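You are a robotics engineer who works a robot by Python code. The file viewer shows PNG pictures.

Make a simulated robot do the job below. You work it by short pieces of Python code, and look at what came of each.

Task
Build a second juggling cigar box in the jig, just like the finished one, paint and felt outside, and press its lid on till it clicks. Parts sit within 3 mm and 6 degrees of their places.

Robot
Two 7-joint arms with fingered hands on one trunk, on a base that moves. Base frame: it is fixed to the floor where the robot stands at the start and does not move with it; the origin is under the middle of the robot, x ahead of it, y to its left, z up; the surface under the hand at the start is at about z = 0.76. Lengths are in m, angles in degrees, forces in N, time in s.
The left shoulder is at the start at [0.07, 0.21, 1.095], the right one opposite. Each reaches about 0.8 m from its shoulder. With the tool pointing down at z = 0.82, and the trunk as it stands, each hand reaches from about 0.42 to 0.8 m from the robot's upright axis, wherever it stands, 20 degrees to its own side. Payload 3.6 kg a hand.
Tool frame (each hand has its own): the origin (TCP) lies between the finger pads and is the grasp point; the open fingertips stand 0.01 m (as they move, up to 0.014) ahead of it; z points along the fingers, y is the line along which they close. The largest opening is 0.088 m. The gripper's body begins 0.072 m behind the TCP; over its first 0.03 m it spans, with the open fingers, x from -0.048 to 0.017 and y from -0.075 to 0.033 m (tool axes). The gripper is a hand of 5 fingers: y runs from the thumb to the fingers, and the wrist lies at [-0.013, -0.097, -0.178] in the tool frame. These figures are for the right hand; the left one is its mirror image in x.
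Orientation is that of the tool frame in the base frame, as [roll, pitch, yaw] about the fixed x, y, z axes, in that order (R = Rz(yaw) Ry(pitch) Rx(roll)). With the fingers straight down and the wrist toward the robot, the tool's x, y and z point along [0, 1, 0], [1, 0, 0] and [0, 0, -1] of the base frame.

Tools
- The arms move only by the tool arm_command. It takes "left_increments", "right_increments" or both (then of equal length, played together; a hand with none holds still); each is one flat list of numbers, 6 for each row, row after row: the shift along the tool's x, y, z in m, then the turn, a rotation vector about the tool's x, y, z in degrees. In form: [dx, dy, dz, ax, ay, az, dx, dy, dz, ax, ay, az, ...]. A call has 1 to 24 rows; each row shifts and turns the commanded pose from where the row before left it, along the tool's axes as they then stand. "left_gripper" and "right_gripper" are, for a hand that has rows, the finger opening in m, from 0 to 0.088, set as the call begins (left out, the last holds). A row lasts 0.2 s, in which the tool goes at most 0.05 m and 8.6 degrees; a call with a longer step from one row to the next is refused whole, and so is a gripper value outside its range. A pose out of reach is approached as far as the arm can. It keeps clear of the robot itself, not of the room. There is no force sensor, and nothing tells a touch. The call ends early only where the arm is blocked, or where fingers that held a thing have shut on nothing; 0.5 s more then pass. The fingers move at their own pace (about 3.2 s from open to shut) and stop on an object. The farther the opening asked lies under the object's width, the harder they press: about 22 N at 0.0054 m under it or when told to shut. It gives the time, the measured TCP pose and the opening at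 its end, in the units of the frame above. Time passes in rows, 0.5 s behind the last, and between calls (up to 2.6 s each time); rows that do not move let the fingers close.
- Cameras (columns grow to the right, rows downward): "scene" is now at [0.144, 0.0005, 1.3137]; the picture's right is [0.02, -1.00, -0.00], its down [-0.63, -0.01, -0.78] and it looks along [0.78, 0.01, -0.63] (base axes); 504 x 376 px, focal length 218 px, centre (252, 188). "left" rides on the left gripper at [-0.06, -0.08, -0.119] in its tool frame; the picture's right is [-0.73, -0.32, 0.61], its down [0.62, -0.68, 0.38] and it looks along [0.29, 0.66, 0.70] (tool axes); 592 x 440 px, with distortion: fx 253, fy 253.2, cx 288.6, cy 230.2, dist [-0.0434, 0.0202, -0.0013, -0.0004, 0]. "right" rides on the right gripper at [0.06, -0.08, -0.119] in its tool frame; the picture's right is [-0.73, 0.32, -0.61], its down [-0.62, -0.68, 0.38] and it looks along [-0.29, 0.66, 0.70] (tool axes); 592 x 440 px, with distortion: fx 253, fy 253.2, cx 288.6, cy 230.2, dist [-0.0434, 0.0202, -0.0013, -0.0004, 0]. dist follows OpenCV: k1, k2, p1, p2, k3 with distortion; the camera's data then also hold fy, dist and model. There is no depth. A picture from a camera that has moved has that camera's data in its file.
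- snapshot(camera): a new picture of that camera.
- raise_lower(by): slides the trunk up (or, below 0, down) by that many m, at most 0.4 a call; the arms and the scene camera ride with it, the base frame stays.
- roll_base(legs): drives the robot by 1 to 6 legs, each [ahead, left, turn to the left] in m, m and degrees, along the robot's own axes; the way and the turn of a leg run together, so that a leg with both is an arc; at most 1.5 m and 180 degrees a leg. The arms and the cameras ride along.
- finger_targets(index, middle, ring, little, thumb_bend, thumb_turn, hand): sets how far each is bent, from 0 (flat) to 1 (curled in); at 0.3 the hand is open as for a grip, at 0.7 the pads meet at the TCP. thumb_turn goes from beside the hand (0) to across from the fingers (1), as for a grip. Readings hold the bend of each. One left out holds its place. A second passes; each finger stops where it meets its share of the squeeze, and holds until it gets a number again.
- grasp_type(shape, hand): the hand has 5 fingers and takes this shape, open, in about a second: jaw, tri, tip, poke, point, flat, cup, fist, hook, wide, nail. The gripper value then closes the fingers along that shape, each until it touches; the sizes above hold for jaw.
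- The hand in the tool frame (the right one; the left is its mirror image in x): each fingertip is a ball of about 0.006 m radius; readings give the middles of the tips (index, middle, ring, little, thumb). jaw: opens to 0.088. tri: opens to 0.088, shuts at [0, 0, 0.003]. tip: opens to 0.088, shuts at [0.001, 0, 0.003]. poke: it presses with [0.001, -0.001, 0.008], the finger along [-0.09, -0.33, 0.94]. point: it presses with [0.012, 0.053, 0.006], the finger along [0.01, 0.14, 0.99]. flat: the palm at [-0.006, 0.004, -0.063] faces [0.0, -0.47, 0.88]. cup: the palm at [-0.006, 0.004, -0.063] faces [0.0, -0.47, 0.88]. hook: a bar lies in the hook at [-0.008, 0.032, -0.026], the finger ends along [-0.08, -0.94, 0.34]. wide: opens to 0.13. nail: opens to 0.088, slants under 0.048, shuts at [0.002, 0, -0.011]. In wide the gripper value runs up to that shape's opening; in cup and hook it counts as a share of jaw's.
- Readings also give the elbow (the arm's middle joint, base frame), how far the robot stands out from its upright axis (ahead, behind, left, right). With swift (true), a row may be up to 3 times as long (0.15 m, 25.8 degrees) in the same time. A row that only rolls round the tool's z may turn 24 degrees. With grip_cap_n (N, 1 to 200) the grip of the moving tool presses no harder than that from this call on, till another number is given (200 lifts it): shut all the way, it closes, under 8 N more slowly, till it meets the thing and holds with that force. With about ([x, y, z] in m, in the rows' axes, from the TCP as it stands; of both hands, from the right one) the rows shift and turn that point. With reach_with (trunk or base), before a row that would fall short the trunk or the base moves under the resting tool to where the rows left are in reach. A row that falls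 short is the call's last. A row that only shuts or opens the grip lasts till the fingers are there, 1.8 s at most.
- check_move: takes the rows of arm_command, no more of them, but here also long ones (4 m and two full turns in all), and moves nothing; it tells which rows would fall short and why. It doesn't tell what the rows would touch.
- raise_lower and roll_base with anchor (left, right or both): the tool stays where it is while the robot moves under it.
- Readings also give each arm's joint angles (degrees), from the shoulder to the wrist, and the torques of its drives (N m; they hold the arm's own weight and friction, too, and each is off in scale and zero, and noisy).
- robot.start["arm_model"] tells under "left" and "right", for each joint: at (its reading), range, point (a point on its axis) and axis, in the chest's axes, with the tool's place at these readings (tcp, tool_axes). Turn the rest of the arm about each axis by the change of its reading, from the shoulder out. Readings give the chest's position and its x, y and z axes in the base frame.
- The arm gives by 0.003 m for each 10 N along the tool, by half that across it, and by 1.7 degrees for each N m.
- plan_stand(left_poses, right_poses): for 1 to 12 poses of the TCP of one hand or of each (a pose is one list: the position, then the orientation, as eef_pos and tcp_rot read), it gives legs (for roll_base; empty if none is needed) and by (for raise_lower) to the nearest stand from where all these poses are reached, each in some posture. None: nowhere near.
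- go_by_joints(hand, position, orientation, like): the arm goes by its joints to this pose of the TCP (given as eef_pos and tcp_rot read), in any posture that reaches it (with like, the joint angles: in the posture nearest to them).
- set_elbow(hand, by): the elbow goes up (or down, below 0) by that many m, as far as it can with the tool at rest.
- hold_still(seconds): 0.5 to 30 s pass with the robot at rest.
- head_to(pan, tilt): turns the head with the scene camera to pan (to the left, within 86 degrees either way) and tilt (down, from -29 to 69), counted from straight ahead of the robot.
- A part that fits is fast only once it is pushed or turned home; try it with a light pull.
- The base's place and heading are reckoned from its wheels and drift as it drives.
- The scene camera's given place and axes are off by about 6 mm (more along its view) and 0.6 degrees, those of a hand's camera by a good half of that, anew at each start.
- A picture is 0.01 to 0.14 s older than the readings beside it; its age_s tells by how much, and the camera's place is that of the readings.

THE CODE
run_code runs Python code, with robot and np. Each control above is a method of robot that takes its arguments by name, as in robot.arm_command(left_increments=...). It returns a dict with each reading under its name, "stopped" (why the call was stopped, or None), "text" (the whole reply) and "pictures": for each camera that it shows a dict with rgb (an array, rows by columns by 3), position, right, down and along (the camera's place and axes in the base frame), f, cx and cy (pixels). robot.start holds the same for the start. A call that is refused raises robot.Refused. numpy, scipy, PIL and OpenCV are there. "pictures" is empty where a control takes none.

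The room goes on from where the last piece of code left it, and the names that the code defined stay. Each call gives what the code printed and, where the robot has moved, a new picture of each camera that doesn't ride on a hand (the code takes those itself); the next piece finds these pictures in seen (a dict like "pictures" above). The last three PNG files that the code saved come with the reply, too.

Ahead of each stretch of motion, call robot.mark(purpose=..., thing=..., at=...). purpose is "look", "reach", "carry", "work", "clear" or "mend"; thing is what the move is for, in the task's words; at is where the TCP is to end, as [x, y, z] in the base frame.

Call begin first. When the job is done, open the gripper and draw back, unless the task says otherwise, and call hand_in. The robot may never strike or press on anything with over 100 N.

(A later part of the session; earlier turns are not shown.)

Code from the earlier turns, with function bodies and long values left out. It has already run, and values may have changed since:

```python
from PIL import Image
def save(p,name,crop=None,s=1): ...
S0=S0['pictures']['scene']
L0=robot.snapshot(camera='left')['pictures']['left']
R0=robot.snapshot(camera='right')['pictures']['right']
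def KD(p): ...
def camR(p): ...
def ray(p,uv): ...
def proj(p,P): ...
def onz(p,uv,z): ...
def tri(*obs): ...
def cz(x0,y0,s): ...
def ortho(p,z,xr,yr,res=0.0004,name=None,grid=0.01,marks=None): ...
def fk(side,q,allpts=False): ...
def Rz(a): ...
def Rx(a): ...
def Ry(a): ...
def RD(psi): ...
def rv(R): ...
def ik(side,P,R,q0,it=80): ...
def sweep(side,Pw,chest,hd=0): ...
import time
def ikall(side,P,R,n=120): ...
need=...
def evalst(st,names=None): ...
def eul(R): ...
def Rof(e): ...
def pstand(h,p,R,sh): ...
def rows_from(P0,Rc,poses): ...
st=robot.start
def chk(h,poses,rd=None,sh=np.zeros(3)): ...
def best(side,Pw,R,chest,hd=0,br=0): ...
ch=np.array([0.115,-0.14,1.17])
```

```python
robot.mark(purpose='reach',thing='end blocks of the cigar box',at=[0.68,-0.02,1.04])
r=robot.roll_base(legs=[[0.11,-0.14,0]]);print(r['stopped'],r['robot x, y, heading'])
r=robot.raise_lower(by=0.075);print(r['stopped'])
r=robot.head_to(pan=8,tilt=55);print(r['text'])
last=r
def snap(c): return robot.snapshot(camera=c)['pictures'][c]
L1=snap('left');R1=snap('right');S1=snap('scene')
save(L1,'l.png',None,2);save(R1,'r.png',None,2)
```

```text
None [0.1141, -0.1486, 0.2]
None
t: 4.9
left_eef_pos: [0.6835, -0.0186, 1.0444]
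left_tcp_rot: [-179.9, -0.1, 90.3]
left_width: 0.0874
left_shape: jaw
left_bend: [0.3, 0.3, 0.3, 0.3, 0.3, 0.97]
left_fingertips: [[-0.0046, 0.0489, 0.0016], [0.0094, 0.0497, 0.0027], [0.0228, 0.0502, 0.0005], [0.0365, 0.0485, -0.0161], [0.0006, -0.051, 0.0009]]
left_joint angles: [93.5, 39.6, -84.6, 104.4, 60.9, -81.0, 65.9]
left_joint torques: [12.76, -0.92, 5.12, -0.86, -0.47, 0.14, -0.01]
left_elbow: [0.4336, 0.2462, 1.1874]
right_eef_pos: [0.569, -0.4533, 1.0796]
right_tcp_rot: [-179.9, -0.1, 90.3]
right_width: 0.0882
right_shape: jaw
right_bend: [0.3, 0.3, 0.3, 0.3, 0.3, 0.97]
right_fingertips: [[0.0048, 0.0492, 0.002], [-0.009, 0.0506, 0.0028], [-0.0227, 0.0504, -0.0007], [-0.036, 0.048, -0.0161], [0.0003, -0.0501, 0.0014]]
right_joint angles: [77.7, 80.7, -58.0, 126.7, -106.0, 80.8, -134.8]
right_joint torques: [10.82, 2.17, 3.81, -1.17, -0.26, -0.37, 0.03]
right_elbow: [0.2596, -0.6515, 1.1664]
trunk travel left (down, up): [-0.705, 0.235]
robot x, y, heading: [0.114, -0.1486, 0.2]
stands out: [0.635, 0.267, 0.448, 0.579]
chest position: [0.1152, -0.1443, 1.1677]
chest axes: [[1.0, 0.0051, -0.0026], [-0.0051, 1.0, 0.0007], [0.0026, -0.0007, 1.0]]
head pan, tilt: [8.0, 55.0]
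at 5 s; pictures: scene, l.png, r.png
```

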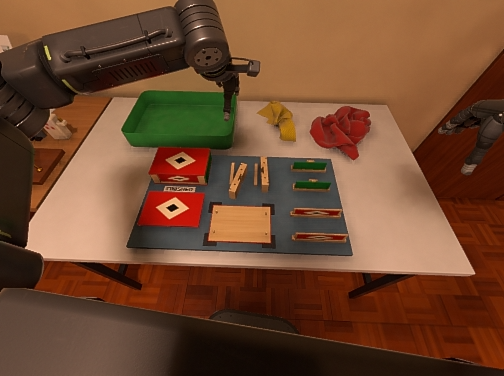

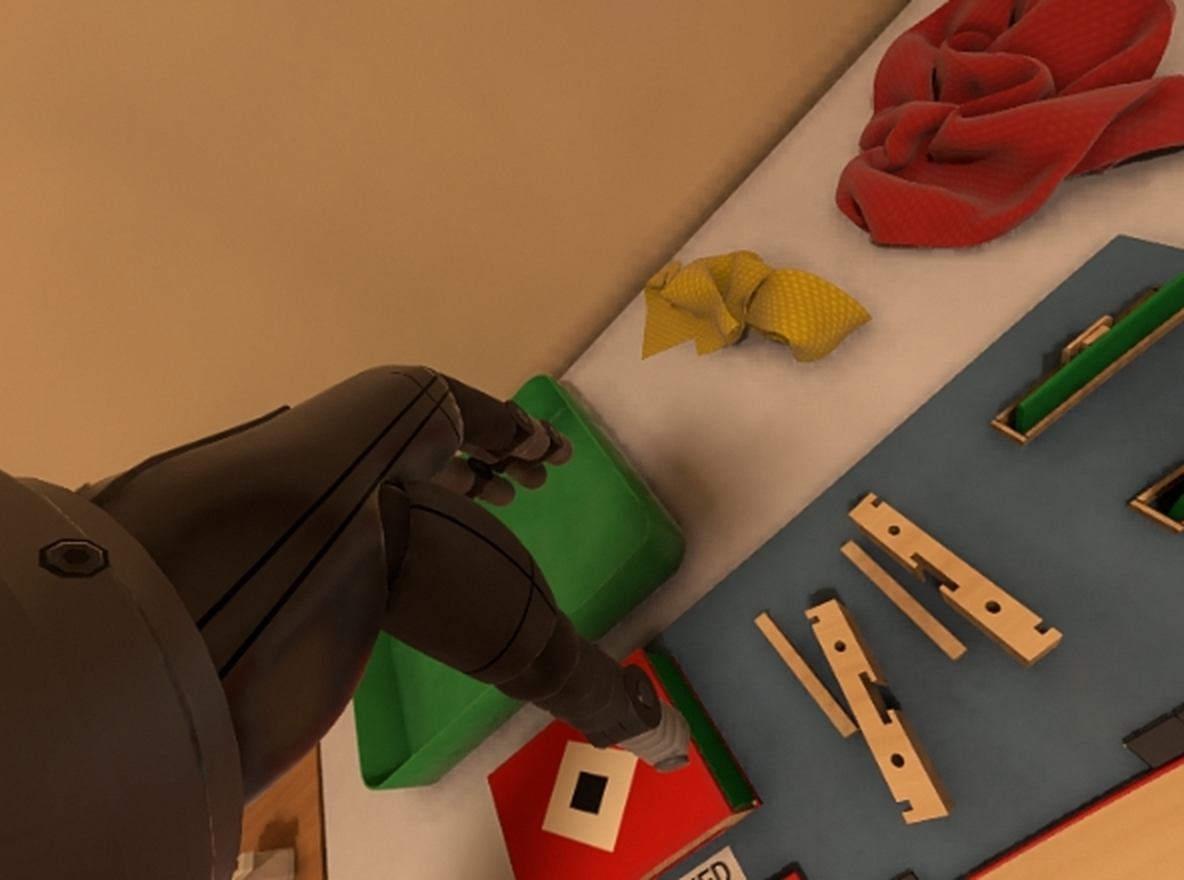

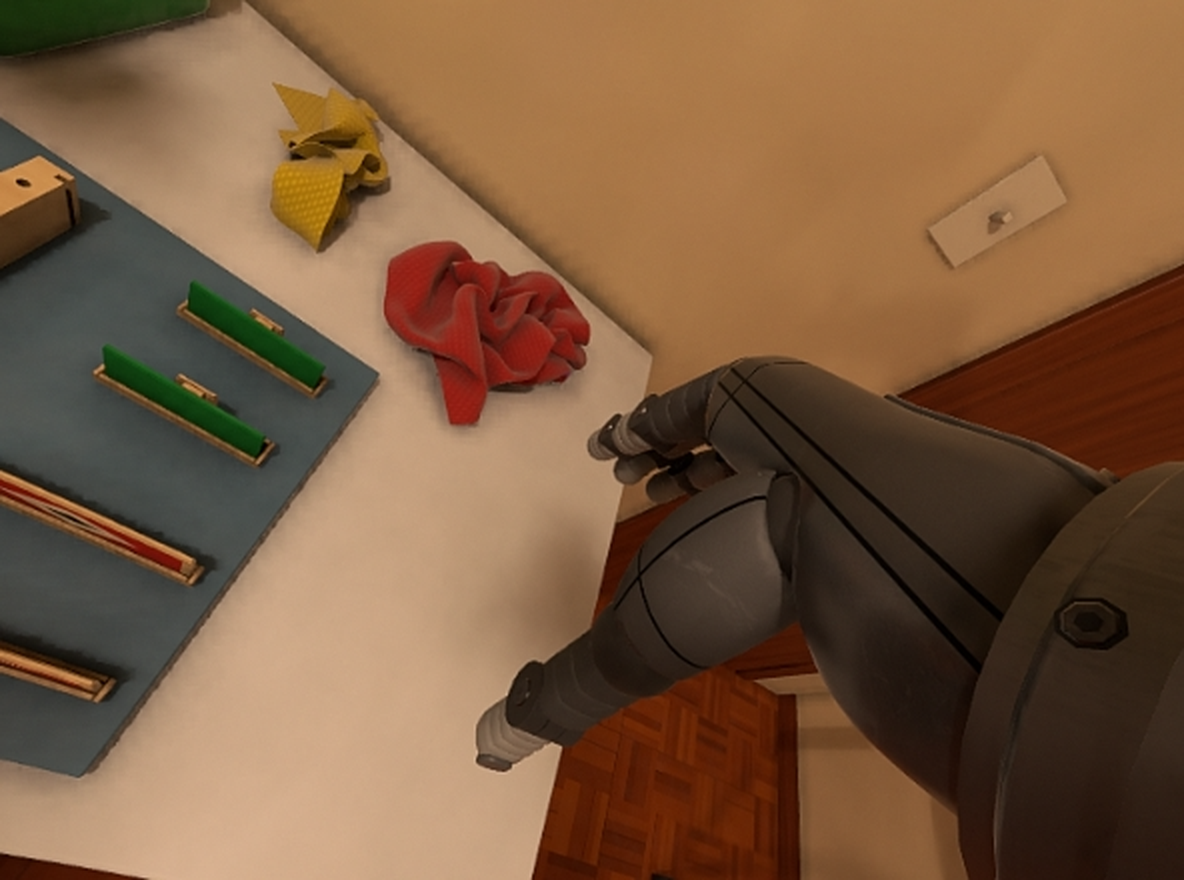

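```python
src=r'''
import numpy as np, cv2
from scipy.ndimage import map_coordinates, gaussian_filter1d
X={};PR={}
def setp(k,v,s):
    X[k]=np.array(v,float);PR[k]=(np.array(v,float),np.ones(len(v))*np.array(s,float))
def rod(v): return cv2.Rodrigues(np.array(v,float))[0]
def rect(x0,x1,y0,y1): return [(x0,y0),(x1,y0),(x1,y1),(x0,y1)]
def loop(P): return [(P[i],P[(i+1)%len(P)]) for i in range(len(P))]
def lz(poly,z): return loop([(x,y,z) for x,y in poly])
def circ(x,y,r,n=8):
    r=r/np.cos(np.pi/n); return [(x+r*np.cos(2*np.pi*i/n),y+r*np.sin(2*np.pi*i/n)) for i in range(n)]
def pe(poly,z0,z1,bot=True,vert=True):
    return lz(poly,z1)+(lz(poly,z0) if bot else [])+([((x,y,z0),(x,y,z1)) for x,y in poly] if vert else [])
def k_block(d):
    L,W,H,gx,gw,gd,to,th,tl,td,hx,hr,hy=d;l=L/2;w=W/2
    h=[(to/2,-w+tl),(to/2,-w),(l,-w),(l,w),(gx+gw/2,w),(gx+gw/2,w-gd),(gx-gw/2,w-gd),(gx-gw/2,w)]
    h=[(th/2,-w+td),(th/2,-w+tl)]+h
    poly=h+[(-x,y) for x,y in h[::-1]]
    return pe(poly,-H,0)+lz(circ(hx,hy,hr),0)+lz(circ(-hx,hy,hr),0),[(poly,-H,0)]
def k_base(d):
    a,b,t,ai,bi,px,py,pr,ph=d
    P=rect(-a/2,a/2,-b/2,b/2)
    return lz(rect(-ai/2,ai/2,-bi/2,bi/2),0),[(P,-t,0)]
def k_jig(d):
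    a,b,la,lb=d;E=[]
    for sx in(1,-1):
        for sy in(1,-1):
            P=[(sx*0.061,sy*lb,0),(sx*a,sy*lb,0),(sx*a,sy*b,0),(sx*la,sy*b,0),(sx*la,sy*0.091,0)]
            E+=[(P[i],P[i+1]) for i in range(4)]
    return E,[]
def dia(a,b): return [(a,0),(0,b),(-a,0),(0,-b)]
def k_lid(d):
    a,b,t,d1,d2,d3,d4=d;P=rect(-a/2,a/2,-b/2,b/2)
    return pe(P,-t,0,vert=False)+lz(dia(d1,d2),0.0002)+lz(dia(d3,d4),0.0002),[(P,-t,0)]
def k_fin(d):
    a,b,t,d1,d2,d3,d4=d;P=rect(-a/2,a/2,-b/2,b/2)
    return lz(dia(d1,d2),0.0002)+lz(dia(d3,d4),0.0002),[(P,-0.053,0)]
def k_panel(d):
    L,t,H,d1,d2,d3,d4,pl=d;P=rect(-t/2,t/2,-L/2,L/2);x=-t/2-0.0002
    E=pe(P,-H,0)
    for D in (dia(d1,d2),dia(d3,d4)): E+=loop([(x,y,-H/2+z) for z,y in D])
    E+=[((x,s*pl/2,-0.002),(x,s*pl/2,-H+0.002)) for s in(1,-1)]
    return E,[(P,-H,0)]
def k_felt(d):
    L,t,H,nw,nd,hw,hd,kz=d;P=rect(-t,0,-L/2,L/2)
    h=[(0,-nw/2),(nd,-nw/2),(nd,-hw/2),(hd,-hw/2)];K=h+[(x,-y) for x,y in h[::-1]]
    return pe(P,-H,0)+pe(K,-H-kz,kz),[(P,-H,0),(K,-H-kz,kz)]
def k_box(d):
    a,b,t=d;P=rect(-a/2,a/2,-b/2,b/2);return pe(P,-t,0),[(P,-t,0)]
def k_flat(d):
    a,b=d;return lz(rect(-a/2,a/2,-b/2,b/2),0),[]
def k_hold(d):
    a,b,t,w=d;P=rect(-a/2,a/2,-b/2,b/2)
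    return pe(P,-t,0),[(rect(-a/2,-a/2+w,-b/2,b/2),-t,0),(rect(a/2-w,a/2,-b/2,b/2),-t,0),(rect(-a/2,a/2,-b/2,-b/2+w),-t,0),(rect(-a/2,a/2,b/2-w,b/2),-t,0)]
KIND={'block':(k_block,'d_block'),'base':(k_base,'d_base'),'jig':(k_jig,'d_jig'),'lid':(k_lid,'d_lid'),'fin':(k_fin,'d_lid'),'panel':(k_panel,'d_panel'),'felt':(k_felt,'d_felt'),'stick':(k_box,'d_stick'),'mat':(k_flat,'d_mat'),'label':(k_flat,'d_label'),'hp':(k_hold,'d_hp'),'hf':(k_hold,'d_hf')}
OBJ={}   # key -> (kind, nominal rotation); X[key]=[x,y,z,rx,ry,rz] (world turn applied to the nominal one)
def addobj(key,kind,P,R,sp=(0.01,0.01,0.005),sr=(0.001,0.001,0.1)):
    OBJ[key]=(kind,R);setp(key,list(P)+[0,0,0],list(sp)+list(sr))
def opose(key): return X[key][:3].copy(),rod(X[key][3:])@OBJ[key][1]
_ec={}
def oedges(key):
    f,dk=KIND[OBJ[key][0]];h=(OBJ[key][0],X[dk].tobytes())
    if h not in _ec:
        if len(_ec)>2000:_ec.clear()
        E,pr=f(X[dk]);_ec[h]=(np.array(E,float),pr)
    return _ec[h]
PIC={}
def addpic(name,p,cam,objs,stand=None,caps=None,sn=(0.0004,0.0015)):
    PIC[name]=dict(p=p,cam=cam,objs=list(objs),stand=stand,caps=caps or [],obs={},R=camR(p),mask=None,pts=[])
    setp('n_'+name,np.zeros(6),[sn[0]]*3+[sn[1]]*3)
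def cpose(name):
    c=PIC[name];R=c['R'];P=np.array(c['p']['position'],float)
    m=X['m_'+c['cam']]+X['n_'+name];P=P+R@m[:3];R=R@rod(m[3:])
    if c['stand']:
        s=X[c['stand']];Rs=rod(s[3:]);P=Rs@P+s[:3];R=Rs@R
    return P,R
def cproj(name,W,cp=None):
    c=PIC[name];p=c['p'];P,R=cp or cpose(name);q=(np.atleast_2d(W)-P)@R;z=np.maximum(q[:,2],1e-3);x=q[:,0]/z;y=q[:,1]/z
    r2=x*x+y*y;bad=(r2>3.0)|(q[:,2]<0.01)
    if 'dist' in p:
        k1,k2,p1,p2,k3=p['dist'];g=1+k1*r2+k2*r2*r2
        x,y=x*g+2*p1*x*y+p2*(r2+2*x*x),y*g+p1*(r2+2*y*y)+2*p2*x*y
    i=X['i_'+c['cam']];s=1+i[0]+i[4]*r2
    uv=np.c_[p['f']*s*x+p['cx']+i[1],p.get('fy',p['f'])*s*y+p['cy']+i[2]];uv[bad]=-1000
    return uv
def cpic(name):
    c=PIC[name];p=dict(c['p']);P,R=cpose(name);i=X['i_'+c['cam']]
    p.update(position=P,right=R[:,0],down=R[:,1],along=R[:,2],fy=p.get('fy',p['f'])*(1+i[0]),f=p['f']*(1+i[0]),cx=p['cx']+i[1],cy=p['cy']+i[2],dist=np.array(p.get('dist',np.zeros(5)))+[i[4],0,0,0,0]);return p
def inpoly(x,y,poly):
    r=np.zeros(len(x),bool)
    for (a,b),(c,d) in loop(poly):
        if b!=d: r^=((b>y)!=(d>y))&(x<(c-a)*(y-b)/(d-b)+a)
    return r
def hidden(name,W):
    c=PIC[name];C,_=cpose(name);hid=np.zeros(len(W),bool)
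    D=C-W;Ln=np.linalg.norm(D,axis=1);D=D/Ln[:,None];eps=0.00035
    for k in c['objs']:
        P,R=opose(k);o=(W-P)@R;d=D@R
        for poly,z0,z1 in oedges(k)[1]:
            for z in(z0,z1):
                t=(z-o[:,2])/(d[:,2]+1e-12);hid|=(t>eps)&(t<Ln)&inpoly(o[:,0]+t*d[:,0],o[:,1]+t*d[:,1],poly)
            for (a,b),(e,f) in loop(poly):
                ex,ey=e-a,f-b;den=d[:,0]*ey-d[:,1]*ex+1e-15
                t=((a-o[:,0])*ey-(b-o[:,1])*ex)/den;s=((a-o[:,0])*d[:,1]-(b-o[:,1])*d[:,0])/den;z=o[:,2]+t*d[:,2]
                hid|=(t>eps)&(t<Ln)&(s>0)&(s<1)&(z>z0)&(z<z1)
    for (S,r) in c['caps']:
        v=S-W;t=np.clip((v*D).sum(1),0,Ln);hid|=np.linalg.norm(v-t[:,None]*D,axis=1)<r
    return hid
def samples(name,step=3.0):
    c=PIC[name];h,w=c['p']['rgb'].shape[:2];K=[];I=[];Tt=[];W=[];Dd=[]
    for j,k in enumerate(c['objs']):
        P,R=opose(k);E=oedges(k)[0]@R.T+P
        a=cproj(name,E[:,0]);b=cproj(name,E[:,1]);ln=np.linalg.norm(a-b,axis=1);ln[(a[:,0]==-1000)|(b[:,0]==-1000)]=np.linalg.norm(E[:,0]-E[:,1],axis=1)[(a[:,0]==-1000)|(b[:,0]==-1000)]*700
        for i in range(len(E)):
            if ln[i]<1.5: continue
            n=int(min(80,max(1,(ln[i]-2)//step)));t=(np.arange(n)+0.5)/n
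            if n>1: t=0.5+(t-0.5)*(ln[i]-2)/ln[i]
            K+=[j]*n;I+=[i]*n;Tt+=list(t);W.append(E[i,0]+t[:,None]*(E[i,1]-E[i,0]));Dd.append(np.tile((E[i,1]-E[i,0])/np.linalg.norm(E[i,1]-E[i,0]),(n,1)))
    K=np.array(K);I=np.array(I);Tt=np.array(Tt);W=np.concatenate(W);Dd=np.concatenate(Dd)
    uv=cproj(name,W);ok=(uv[:,0]>3)&(uv[:,0]<w-3)&(uv[:,1]>3)&(uv[:,1]<h-3)
    K,I,Tt,W,Dd,uv=[v[ok] for v in(K,I,Tt,W,Dd,uv)]
    ok=~hidden(name,W)
    for poly in (HM.get(c['cam'],[])+(c['mask'] or [])): ok&=~inpoly(uv[:,0],uv[:,1],poly)
    K,I,Tt,W,Dd,uv=[v[ok] for v in(K,I,Tt,W,Dd,uv)]
    tg=cproj(name,W+Dd*1e-4)-uv;tg/=np.linalg.norm(tg,axis=1)[:,None]+1e-12
    return K,I,Tt,uv,tg
HM={'left':[[(0,230),(40,235),(140,198),(195,178),(230,186),(236,240),(230,300),(190,322),(125,410),(125,440),(0,440)]],
    'right':[[(592,225),(550,230),(445,192),(385,174),(352,182),(346,240),(360,300),(400,320),(475,420),(475,440),(592,440)]]}
def measure(name,rng=2.5,gmin=7,only=None):
    c=PIC[name];K,I,Tt,uv,tg=samples(name);n=np.c_[-tg[:,1],tg[:,0]]
    if 'ycc' not in c:
        from scipy.ndimage import spline_filter
        y=cv2.cvtColor(c['p']['rgb'].astype(np.float32),cv2.COLOR_RGB2YCrCb);c['ycc']=[spline_filter(y[...,i]) for i in range(3)]
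    s=np.arange(-rng-2,rng+2.01,0.25);a=np.array([-1.2,-0.4,0.4,1.2])
    G=uv[:,None,None,:]+n[:,None,None,:]*s[None,:,None,None]+tg[:,None,None,:]*a[None,None,:,None]-0.5
    pr=np.array([map_coordinates(im,[G[...,1],G[...,0]],order=3,prefilter=False,mode='nearest').mean(2) for im in c['ycc']])
    g=gaussian_filter1d(pr,2.0,axis=2,order=1,mode='nearest')*4;m=np.sqrt(g[0]**2+0.7*(g[1]**2+g[2]**2))
    pk=np.zeros_like(m,bool);pk[:,1:-1]=(m[:,1:-1]>=m[:,:-2])&(m[:,1:-1]>m[:,2:]);pk&=(np.abs(s)<=rng)[None]&(m>gmin)
    sc=np.where(pk,np.sqrt(m)*np.exp(-0.5*(s/(0.7*rng))**2),0);j=np.clip(sc.argmax(1),1,len(s)-2);ar=np.arange(len(j));ok=sc[ar,j]>0
    m0,m1,m2=m[ar,j-1],m[ar,j],m[ar,j+1];off=s[j]+0.25*0.5*(m0-m2)/(m0-2*m1+m2-1e-9)
    wt=np.clip(m1/25,0.3,1.0)
    from scipy.spatial import cKDTree
    pairs=cKDTree(uv).query_pairs(3.2,output_type='ndarray')
    if len(pairs):
        p0,p1=pairs.T;cl=((K[p0]!=K[p1])|(I[p0]!=I[p1]))&(np.abs((tg[p0]*tg[p1]).sum(1))>0.85)&(np.abs(((uv[p0]-uv[p1])*n[p0]).sum(1))<2.3)&(np.abs(((uv[p0]-uv[p1])*tg[p0]).sum(1))<1.8)
        near=np.zeros(len(uv),bool);near[p0[cl]]=True;near[p1[cl]]=True;wt[near]*=0.25
    sg=g[0][ar,j]/(m1+1e-9)
    for jj,k in enumerate(c['objs']):
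        if only and k not in only: continue
        q=ok&(K==jj)
        if q.sum()>2 and OBJ[k][0] not in SKIP: c['obs'][k]=dict(I=I[q],T=Tt[q],uv=(uv+n*off[:,None])[q],n=n[q],w=wt[q]*WK.get(OBJ[k][0],1),sg=sg[q])
        else: c['obs'].pop(k,None)
SKIP=set();WK={'mat':0.3,'jig':0.5,'hp':0.3,'hf':0.3}
def resid(name,k):
    o=PIC[name]['obs'][k];P,R=opose(k);E=oedges(k)[0][o['I']]
    W=(E[:,0]+o['T'][:,None]*(E[:,1]-E[:,0]))@R.T+P
    return ((cproj(name,W)-o['uv'])*o['n']).sum(1)-X['i_'+PIC[name]['cam']][3]*o['sg']
def solve(names,free=None,iters=3,sig=0.6,cs=0.4):
    blocks=[]
    for nm in names:
        c=PIC[nm];ck=['m_'+c['cam'],'n_'+nm,'i_'+c['cam']]+([c['stand']] if c['stand'] else [])
        for k in c['obs']:
            if k in c['objs']: blocks.append((lambda nm=nm,k=k:resid(nm,k),c['obs'][k]['w']*(0.5 if c['cam']=='scene' else 1),[k,KIND[OBJ[k][0]][1]]+ck,cs))
        for (k,fn,uv,w) in c['pts']:
            def f(nm=nm,k=k,fn=fn,uv=uv):
                P,R=opose(k);return cproj(nm,R@np.array(fn() if callable(fn) else fn)+P)[0]-uv
            blocks.append((f,np.ones(2)*w,[k,KIND[OBJ[k][0]][1]]+ck,50))
    keys=sorted({k for b in blocks for k in b[2] if free is None or free(k)});ix={};N=0
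    for k in keys: ix[k]=np.arange(N,N+len(X[k]));N+=len(X[k])
    for it in range(iters):
        Hs=np.zeros((N,N));g=np.zeros(N)
        for k in keys:
            m,s=PR[k];Hs[ix[k],ix[k]]+=1/s**2;g[ix[k]]+=(X[k]-m)/s**2
        for f,w,ks,c_ in blocks:
            ks=[k for k in ks if k in ix]
            if not ks: continue
            r=f();J=[];id_=[];cache=None
            for k in ks:
                if k[:2]=='n_' and cache is not None: J+=cache;id_+=list(ix[k]);continue
                Jk=[]
                for i in range(len(X[k])):
                    v=X[k][i];X[k][i]=v+1e-6;Jk.append((f()-r)/1e-6);X[k][i]=v
                if k[:2]=='m_': cache=Jk
                J+=Jk;id_+=list(ix[k])
            J=np.array(J).T;ww=w**2/sig**2/(1+(r/c_)**2)*(np.abs(r)<200)*(np.abs(J).max(1)<1e6)
            Hs[np.ix_(id_,id_)]+=J.T@(J*ww[:,None]);g[id_]+=J.T@(ww*r)
        sc=1/np.sqrt(np.diag(Hs));C=np.linalg.inv(Hs*sc[:,None]*sc[None])*sc[:,None]*sc[None];dx=-C@g
        for k in keys: X[k]+=dx[ix[k]]
    for k in keys: SD[k]=np.sqrt(np.diag(C)[ix[k]])
SD={}
def fit(names,free=None,sched=((5,2.0),(3,1.0),(2,0.5),(1.5,0.35))):
    for rng,cs in sched:
        for nm in names: measure(nm,rng)
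        solve(names,free,2,cs=cs)
def report(names):
    for nm in names: print(nm,' '.join('%s:%d/%.2f'%(k,len(o['I']),np.median(np.abs(resid(nm,k)))) for k,o in PIC[nm]['obs'].items() if k in PIC[nm]['objs']),'n',np.round(X['n_'+nm][:3]*1e3,2),np.round(np.degrees(X['n_'+nm][3:]),2))
def show(name,fn,crop=None,s=2,dots=True,extra=None):
    c=PIC[name];h,w=c['p']['rgb'].shape[:2];crop=crop or (0,0,w,h)
    im=np.array(Image.fromarray(c['p']['rgb']).crop(crop).resize((int((crop[2]-crop[0])*s),int((crop[3]-crop[1])*s)),Image.BICUBIC))
    if dots:
        K,I,Tt,uv,tg=samples(name,2.0)
        for u in uv: cv2.circle(im,(int(((u[0]-crop[0])*s-0.5)*16),int(((u[1]-crop[1])*s-0.5)*16)),int(16*(0.8 if s<3 else 1.3)),(0,255,255),-1,cv2.LINE_AA,4)
    if extra is not None:
        for u in cproj(name,np.array(extra)): cv2.circle(im,(int(((u[0]-crop[0])*s-0.5)*16),int(((u[1]-crop[1])*s-0.5)*16)),24,(255,0,255),-1,cv2.LINE_AA,4)
    if fn: Image.fromarray(im).save(fn)
    return im
def pp(*ks):
    for k in ks:
        P,R=opose(k);print(k,np.round(P*1e3,2),np.round(eul(R),2),'sd',np.round(SD.get(k,np.zeros(6))*[1e3,1e3,1e3,57,57,57],2))
'''
exec(src)
for c in('left','right'):
    setp('m_'+c,np.zeros(6),[0.004]*3+[0.007]*3);setp('i_'+c,np.zeros(5),[0.003,0.7,0.7,0.2,0.002])
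setp('m_scene',np.zeros(6),[0.008]*3+[0.012]*3);setp('i_scene',np.zeros(5),[0.003,0.7,0.7,0.2,0.001])
setp('st0',np.zeros(6),[0.01,0.01,0.0005,0.0005,0.0005,0.02])
setp('d_block',[0.116,0.020,0.043,0.0512,0.0046,0.006,0.015,0.0275,0.0026,0.0072,0.0312,0.0032,0],0.001)
setp('d_base',[0.116,0.176,0.005,0.113,0.173,0.0312,0.074,0.003,0.008],0.002)
setp('d_jig',[0.0705,0.1005,0.033,0.063],0.002)
setp('d_lid',[0.116,0.176,0.005,0.038,0.050,0.0148,0.0195],0.002)
setp('d_panel',[0.138,0.004,0.043,0.014,0.037,0.0055,0.0145,0.127],0.002)
setp('d_felt',[0.107,0.004,0.043,0.013,0.0035,0.026,0.0067,0],0.0015)
setp('d_stick',[0.09,0.01,0.008],0.003);setp('d_mat',[0.345,0.625],0.01);setp('d_label',[0.02,0.10],0.003)
setp('d_hp',[0.012,0.147,0.012,0.003],0.002);setp('d_hf',[0.02,0.117,0.012,0.003],0.002)
zm=0.768
addobj('A0','block',(0.6445,-0.0314,0.8115),Rz(-9.2));addobj('B0','block',(0.685,-0.110,0.8115),Rz(189.8))
addobj('base','base',(0.506,-0.063,0.773),Rz(6));addobj('jig','jig',(0.506,-0.063,0.771),Rz(6))
addobj('lid0','lid',(0.521,0.148,0.781),Rz(6.3),sr=(0.01,0.01,0.1));addobj('fin','fin',(0.6755,0.166,0.821),Rz(6.3))
addobj('P1','panel',(0.489,-0.279,0.8115),Rz(6.3),sr=(0.002,0.05,0.1));addobj('P2','panel',(0.5645,-0.270,0.8115),Rz(6.3),sr=(0.002,0.05,0.1))
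addobj('F1','felt',(0.6635,-0.2585,0.8115),Rz(6.3),sr=(0.002,0.05,0.1));addobj('F2','felt',(0.7425,-0.2495,0.8115),Rz(6.3),sr=(0.002,0.05,0.1))
addobj('s1','stick',(0.6845,-0.003,0.776),Rz(6.3));addobj('s2','stick',(0.694,-0.084,0.776),Rz(6.3))
addobj('mat','mat',(0.5975,-0.052,0.768),Rz(6.3));addobj('label','label',(0.598,0.1555,0.768),Rz(6.3))
addobj('hP1','hp',(0.489,-0.279,0.780),Rz(6.3));addobj('hP2','hp',(0.5645,-0.270,0.780),Rz(6.3))
addobj('hF1','hf',(0.665,-0.2585,0.780),Rz(6.3));addobj('hF2','hf',(0.744,-0.2495,0.780),Rz(6.3))
ALL=list(OBJ)
def handcaps(rd,hands=('left','right')):
    out=[]
    for h in hands:
        P=np.array(rd[h+'_eef_pos']);R=Rof(rd[h+'_tcp_rot']);ft=np.array(rd[h+'_fingertips'])
        for i,t in enumerate(ft):
            if i==4: path=[(t,0.008),(t+[0,-0.006,-0.02],0.011),((t+[0,-0.045,-0.085])/2,0.014),(np.array([0,-0.03,-0.075]),0.018)]
            else: path=[(t,0.008),(np.array([t[0],t[1]*0.6+0.026,-0.022]),0.011),(np.array([t[0],0.03,-0.06]),0.013)]
            for (a,ra),(b,rb_) in zip(path[:-1],path[1:]):
                for u in np.linspace(0,1,5): out.append((P+R@(a+(b-a)*u),ra+(rb_-ra)*u))
    return out
for nm,p,c in(('L0',L0,'left'),('R0',R0,'right'),('S0',S0,'scene')): addpic(nm,p,c,ALL,'st0',handcaps(robot.start))
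for nm,p,c in(('L1',L1,'left'),('R1',R1,'right'),('S1',S1,'scene')): addpic(nm,p,c,ALL,None,handcaps(last))
t=time.time()
fit(['L0','R0'],lambda k:k!='st0' and k[:2]!='i_',((3,1.5),(2.5,1),(2,0.5)));print(time.time()-t)
report(['L0','R0']);pp(*ALL)
show('L0','a.png',(240,0,592,440),3);show('R0','b.png',(0,0,300,360),4);show('L1','c.png',(240,100,592,440),3)
```

```text
0.7756979465484619
L0 A0:174/0.05 B0:175/0.07 base:102/0.03 jig:45/0.14 lid0:236/0.07 fin:71/0.06 F2:23/0.45 s1:65/0.15 s2:74/0.23 mat:52/0.06 label:57/0.03 hF2:59/0.16 n [0.01 0.   0.01] [-0.  0.  0.]
R0 A0:159/0.08 B0:128/0.08 base:89/0.06 jig:51/0.11 P1:129/0.15 P2:111/0.18 F1:44/0.71 F2:46/0.57 s1:15/0.04 s2:38/0.13 mat:141/0.07 hP1:75/0.05 hP2:64/0.53 hF1:43/0.04 hF2:38/0.06 n [-0.02  0.    0.03] [0.   0.   0.01]
A0 [644.74 -31.41 810.29] [ 0.    0.   -9.18] sd [1.98 1.99 1.45 0.06 0.06 0.28]
B0 [ 685.04 -110.11  810.09] [  -0.     -0.   -170.47] sd [2.02 2.02 1.44 0.06 0.06 0.29]
base [506.05 -62.86 773.36] [-0.    0.    6.58] sd [1.89 1.92 1.59 0.06 0.06 0.27]
jig [506.15 -62.93 769.77] [-0.  -0.   6.6] sd [1.94 1.94 2.35 0.06 0.06 0.33]
lid0 [520.7  148.22 780.2 ] [-0.16  0.25  6.49] sd [2.19 2.14 2.5  0.32 0.41 0.28]
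fin [672.87 164.54 822.51] [-0.   -0.    6.42] sd [2.6  2.29 2.44 0.06 0.06 0.46]
P1 [ 488.29 -280.22  813.73] [-0.26 -2.31  6.58] sd [2.28 2.14 3.08 0.11 1.05 0.29]
P2 [ 560.62 -271.06  816.02] [-0.46 -4.13  6.36] sd [2.62 2.13 3.   0.11 1.41 0.33]
F1 [ 664.7  -262.05  810.44] [0.   0.03 6.95] sd [4.6  2.27 4.42 0.11 2.8  3.43]
F2 [ 745.69 -252.36  810.36] [-0.17 -1.4   7.18] sd [3.2  2.34 2.33 0.11 1.97 2.36]
s1 [681.55  -1.91 778.89] [-0.   -0.    6.62] sd [2.24 2.07 1.63 0.06 0.06 0.43]
s2 [690.85 -81.98 778.79] [-0.   -0.    6.63] sd [2.19 2.04 1.55 0.06 0.06 0.38]
mat [599.11 -51.92 767.72] [0.  0.  6.6] sd [2.44 2.13 2.87 0.06 0.06 0.31]
label [597.11 155.61 768.64] [ 0.   -0.    6.54] sd [2.59 2.48 4.37 0.06 0.06 0.34]
hP1 [ 489.95 -278.28  780.04] [0.   0.   6.63] sd [2.78 4.83 4.89 0.06 0.06 0.63]
hP2 [ 566.23 -270.41  780.35] [0.  0.  5.2] sd [3.48 4.32 4.79 0.06 0.06 1.01]
hF1 [ 664.26 -258.59  779.88] [-0.   0.   6.6] sd [4.41 9.95 4.65 0.06 0.06 1.57]
hF2 [ 744.82 -248.31  778.82] [-0.    0.    6.43] sd [3.42 7.71 3.07 0.06 0.06 1.31]
at 5 s; pictures: a.png, b.png, c.png
```

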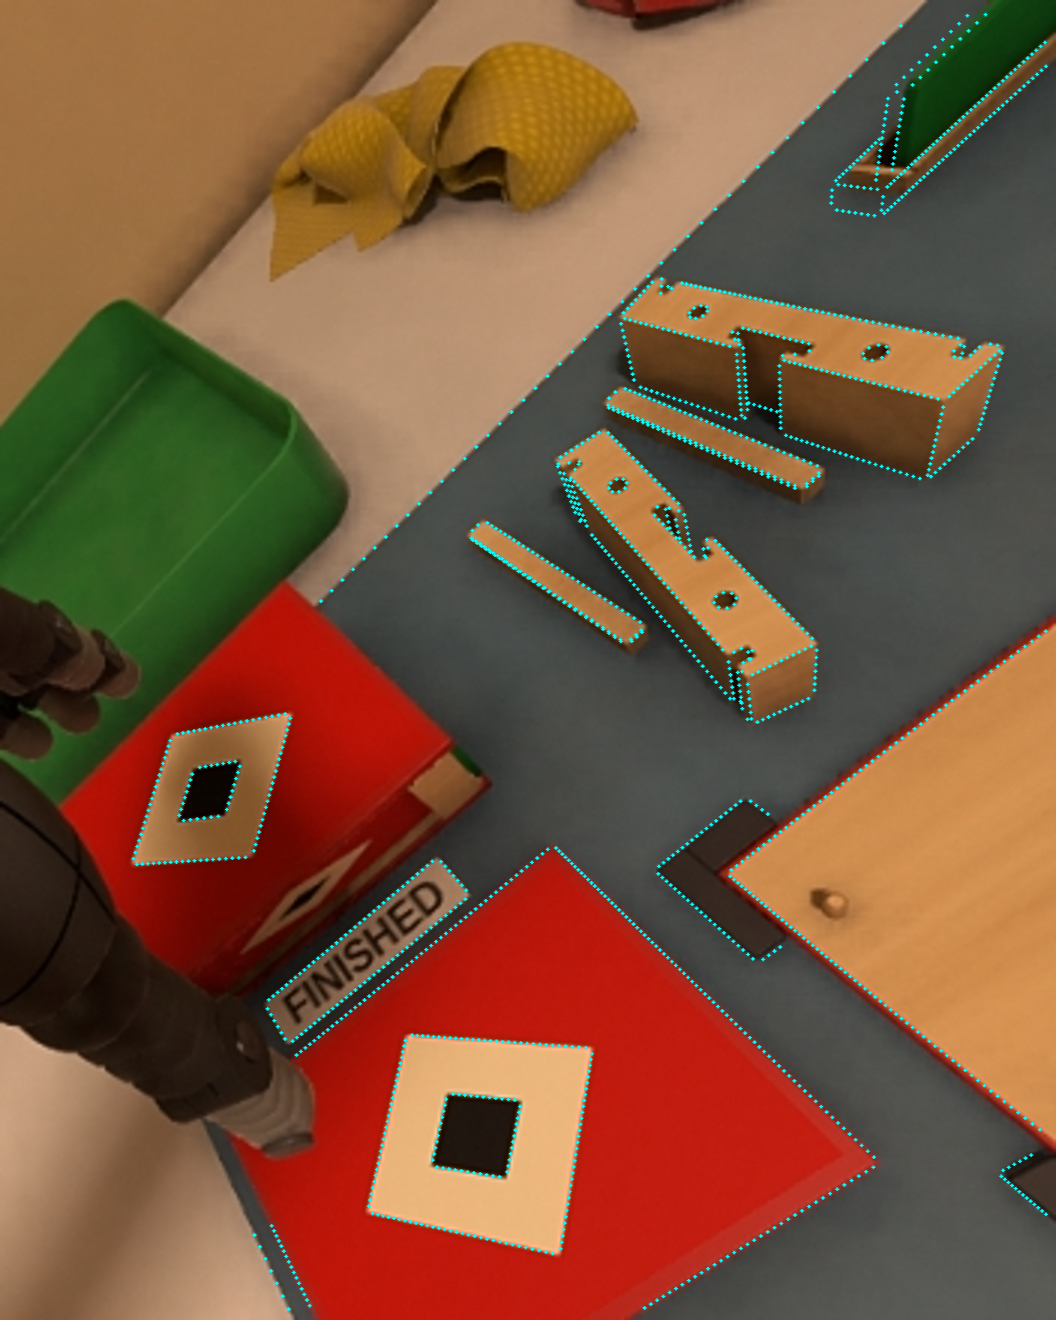

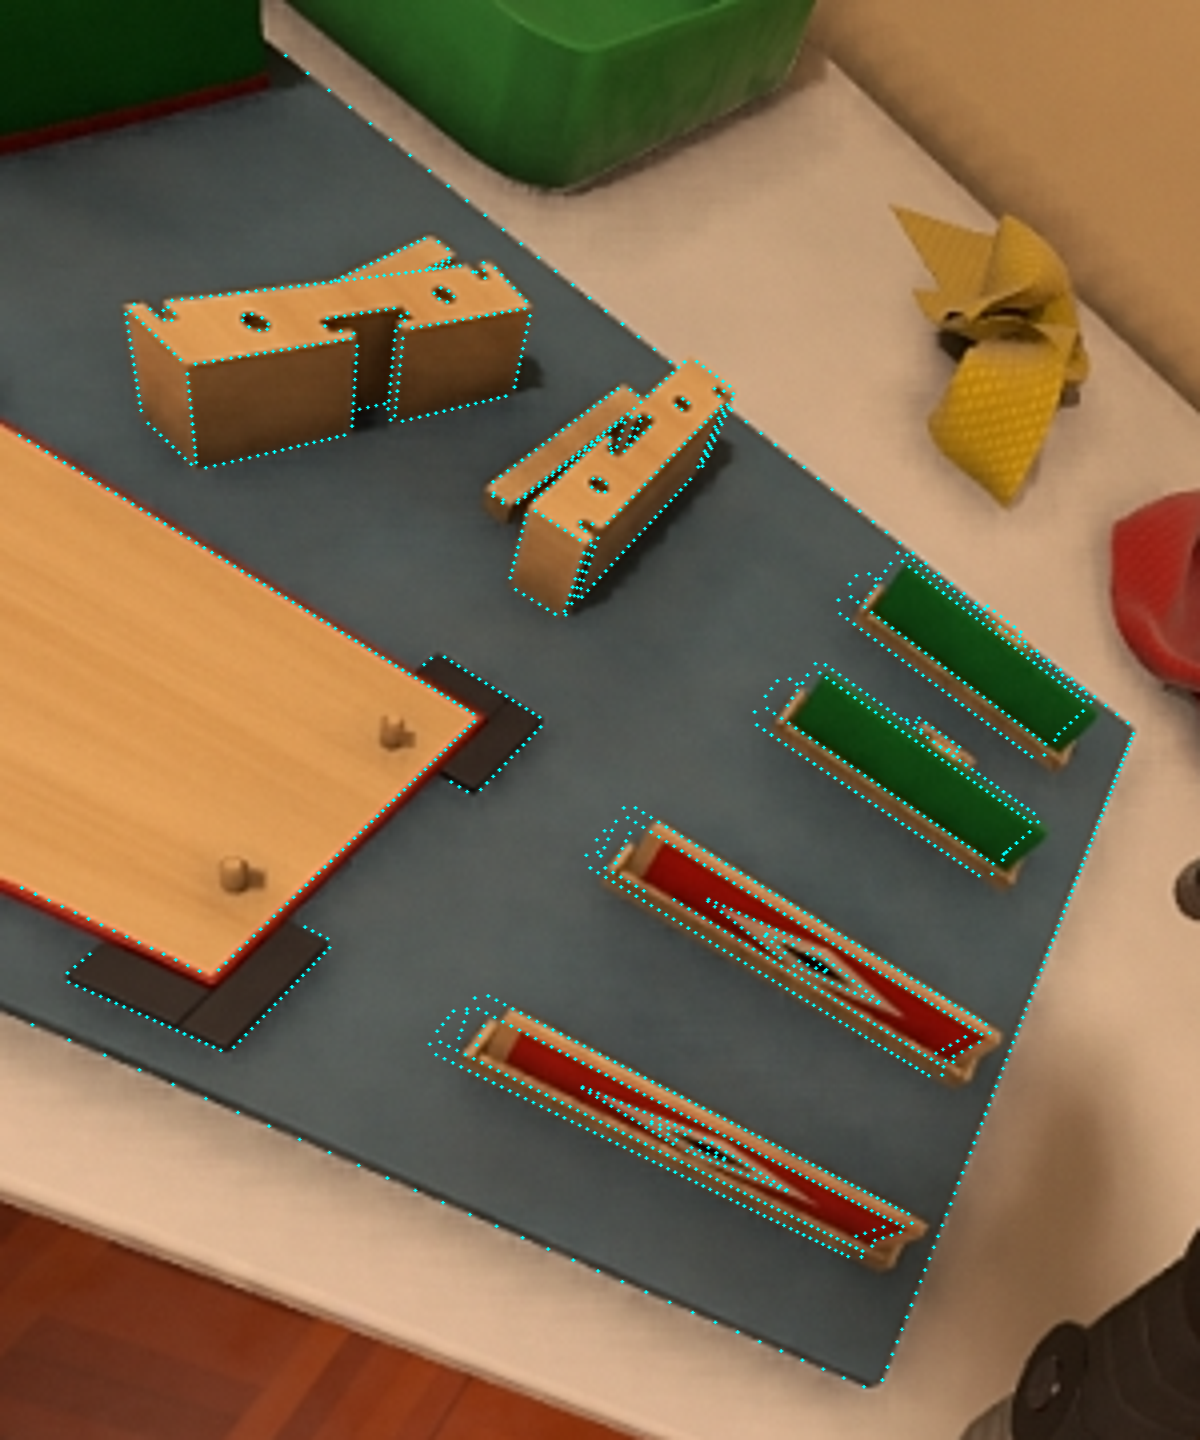

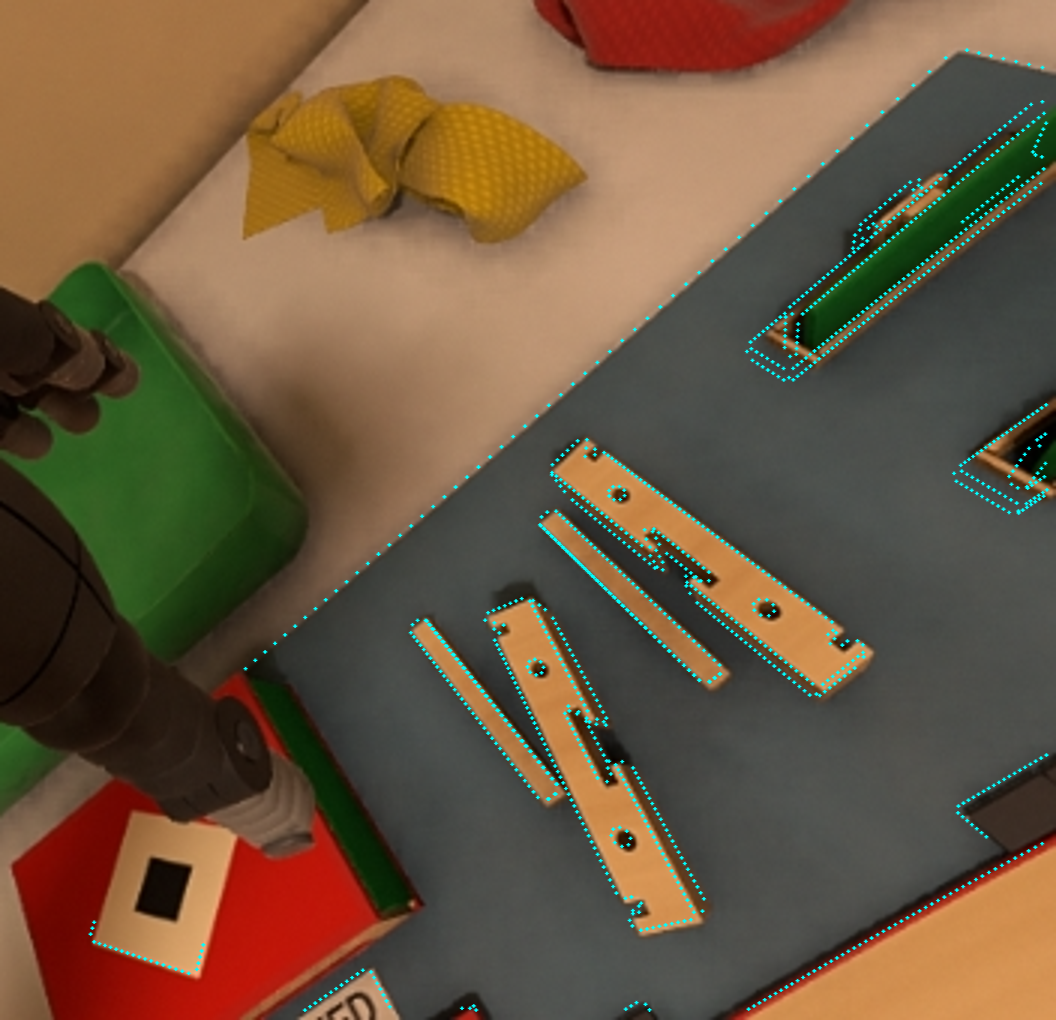

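```python
setp('d_panel',[0.138,0.004,0.043,0.014,0.037,0.0055,0.0145,0.127],0.001)
setp('d_felt',[0.107,0.004,0.043,0.013,0.0035,0.026,0.0067,0],0.001)
setp('d_stick',[0.09,0.01,0.010],[0.003,0.001,0.0001])
setp('d_hp',[0.012,0.147,0.012,0.003],0.002);setp('d_hf',[0.02,0.117,0.012,0.003],0.002)
addobj('P1','panel',(0.489,-0.2885,0.8105),Rz(6.6),sr=(0.002,0.03,0.1));addobj('P2','panel',(0.5645,-0.2795,0.8105),Rz(6.6),sr=(0.002,0.03,0.1))
addobj('F1','felt',(0.6635,-0.268,0.8105),Rz(6.6),sr=(0.002,0.01,0.1));addobj('F2','felt',(0.7425,-0.259,0.8105),Rz(6.6),sr=(0.002,0.01,0.1))
addobj('hP1','hp',(0.489,-0.2885,0.779),Rz(6.6));addobj('hP2','hp',(0.5645,-0.2795,0.779),Rz(6.6))
addobj('hF1','hf',(0.665,-0.268,0.779),Rz(6.6));addobj('hF2','hf',(0.744,-0.259,0.779),Rz(6.6))
fit(['L0','R0'],lambda k:k!='st0' and k[:2]!='i_',((2.5,1.5),(2,1),(2,0.5),(1.5,0.4)))
setp('st1',[0.003,0.004,0,0,0,0],[0.01,0.01,0.0005,0.0005,0.0005,0.02])
for nm in('L1','R1','S1'): PIC[nm]['stand']='st1'
fit(['L1','R1'],lambda k:k=='st1');print(X['st1']);report(['L1','R1'])
Rs=rod(X['st1'][3:]);ts=X['st1'][:3]
for k in ALL:
    P,R=opose(k);s=PR[k][1];addobj(k,OBJ[k][0],Rs.T@(P-ts),Rz(eul(Rs.T@R)[2]),s[:3],s[3:])
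X['st0']=np.r_[-Rs.T@ts,rv(Rs.T)]
for nm in('L1','R1','S1'): PIC[nm]['stand']=None
NM=['L0','R0','L1','R1']
fit(NM,None,((2,0.7),(1.5,0.4),(1.5,0.3)))
report(NM);pp(*ALL)
for k in X:
    if k[:2] in('d_','m_','st'): print(k,np.round(X[k]*1e3,2))
print(X['i_left'],X['i_right'])
show('R1','a.png',(0,60,220,380),4);show('R0','b.png',(100,120,300,340),6);show('L1','c.png',(340,100,592,440),4)
```

```text
[ 0.0017 -0.0016  0.0007 -0.0002 -0.0002  0.0031]
L1 A0:139/0.12 B0:159/0.12 base:35/0.22 jig:14/1.60 fin:14/0.45 F2:83/0.63 s1:77/0.13 s2:81/0.07 mat:58/0.72 label:11/0.14 hF1:23/0.47 hF2:73/0.44 n [0. 0. 0.] [0. 0. 0.]
R1 B0:62/1.46 P1:22/0.54 P2:130/0.53 F1:47/0.51 F2:71/0.51 mat:120/0.74 hP1:29/1.12 hP2:33/0.19 hF1:72/0.42 hF2:42/1.15 n [0. 0. 0.] [0. 0. 0.]
L0 A0:172/0.06 B0:170/0.07 base:100/0.04 jig:45/0.13 lid0:237/0.07 fin:71/0.06 F2:10/0.20 s1:68/0.05 s2:71/0.07 mat:54/0.07 label:57/0.03 hF2:40/0.30 n [0.13 0.08 0.2 ] [-0.02 -0.01 -0.02]
R0 A0:155/0.10 B0:125/0.09 base:89/0.06 jig:51/0.13 P1:134/0.09 P2:125/0.19 F1:58/0.32 F2:54/0.44 s1:14/0.05 s2:32/0.09 mat:140/0.04 hP1:83/0.10 hP2:71/0.04 hF1:51/0.12 hF2:45/0.12 n [ 0.09 -0.02 -0.14] [0.04 0.01 0.05]
L1 A0:138/0.05 B0:158/0.04 base:35/0.06 jig:19/0.14 fin:17/0.07 F2:54/0.32 s1:76/0.06 s2:81/0.06 mat:63/0.06 label:11/0.05 hF1:22/0.19 hF2:99/0.27 n [-0.12 -0.07 -0.2 ] [0.01 0.01 0.02]
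R1 B0:66/0.08 P1:23/0.08 P2:126/0.38 F1:83/0.58 F2:64/0.85 mat:120/0.25 hP1:29/0.32 hP2:65/1.04 hF1:73/0.27 hF2:61/0.47 n [-0.12  0.03  0.16] [-0.03  0.   -0.05]
A0 [643.17 -32.41 809.42] [-0.    0.01 -9.22] sd [1.97 1.91 1.2  0.06 0.05 0.28]
B0 [ 683.44 -111.09  809.37] [  -0.      0.   -170.51] sd [1.92 1.91 1.2  0.06 0.05 0.28]
base [504.33 -63.71 772.  ] [0.   0.   6.55] sd [1.94 1.92 1.28 0.06 0.06 0.27]
jig [504.66 -63.78 767.69] [-0.   -0.    6.67] sd [1.95 1.93 1.57 0.06 0.06 0.3 ]
lid0 [518.92 147.32 779.93] [-0.15  0.23  6.46] sd [2.35 2.13 1.9  0.31 0.42 0.29]
fin [671.29 163.65 821.96] [ 0.   -0.    6.51] sd [2.4  2.18 1.41 0.06 0.06 0.43]
P1 [ 487.73 -288.66  810.47] [-0.21 -1.8   6.51] sd [1.99 1.97 1.81 0.11 0.69 0.29]
P2 [ 559.87 -279.94  814.54] [-0.36 -3.31  6.38] sd [1.96 1.92 1.51 0.11 0.72 0.3 ]
F1 [ 660.78 -268.98  811.38] [0.   0.03 5.59] sd [2.12 1.95 1.84 0.11 0.55 1.01]
F2 [ 738.02 -260.01  813.46] [-0.01 -0.06  5.73] sd [2.09 2.04 1.66 0.11 0.56 0.79]
s1 [680.03  -2.9  777.59] [ 0.   -0.    6.54] sd [2.07 1.98 1.31 0.06 0.06 0.36]
s2 [689.26 -83.03 777.63] [-0.    0.    6.58] sd [1.98 1.94 1.24 0.06 0.06 0.32]
mat [598.21 -52.88 765.66] [0.   0.   6.53] sd [2.07 2.04 1.68 0.06 0.06 0.29]
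label [595.92 155.17 766.67] [ 0.   -0.    6.51] sd [2.37 2.17 1.56 0.06 0.06 0.35]
hP1 [ 487.65 -288.96  781.09] [-0.    0.    6.38] sd [2.13 2.26 3.7  0.06 0.06 0.61]
hP2 [ 563.44 -280.29  778.68] [-0.    0.    6.48] sd [3.   2.53 4.36 0.06 0.06 0.8 ]
hF1 [ 663.24 -269.48  778.55] [-0.   -0.    6.35] sd [2.12 2.17 1.93 0.06 0.06 0.84]
hF2 [ 743.07 -258.13  778.54] [ 0.   -0.    6.39] sd [2.24 2.49 1.81 0.06 0.06 0.78]
m_left [ 1.17  0.34  0.69 -2.25 -0.25  0.65]
m_right [-2.26  0.29  2.34  0.86  3.15  1.4 ]
m_scene [0. 0. 0. 0. 0. 0.]
st0 [-1.91 -0.16 -0.14 -0.    0.01 -0.89]
d_block [115.8   19.98  43.27  50.9    4.75   6.05  16.    28.18   2.82   8.03  31.26   3.16   0.01]
d_base [116.   176.     5.   112.05 172.66  31.2   74.     3.     8.  ]
d_jig [ 71.63 101.29  31.97  62.57]
d_lid [115.39 176.31   5.    38.09  49.91  15.01  20.25]
d_panel [137.83   3.76  41.94  14.58  37.16   5.73  14.58 126.83]
d_felt [107.89   3.41  43.    13.03   3.75  25.88   6.45  -0.12]
d_stick [90.15  9.55 10.01]
d_mat [354.95 626.18]
d_label [ 20.06 100.96]
d_hp [ 10.79 147.21  12.1    3.  ]
d_hf [ 19.23 116.93  11.51   3.  ]
st1 [ 1.67 -1.55  0.67 -0.18 -0.16  3.09]
[-0.0001  0.0783  0.3184  0.1321  0.0002] [-0.0009  0.2943 -0.198   0.1551  0.0012]
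at 5 s; pictures: a.png, b.png, c.png
```

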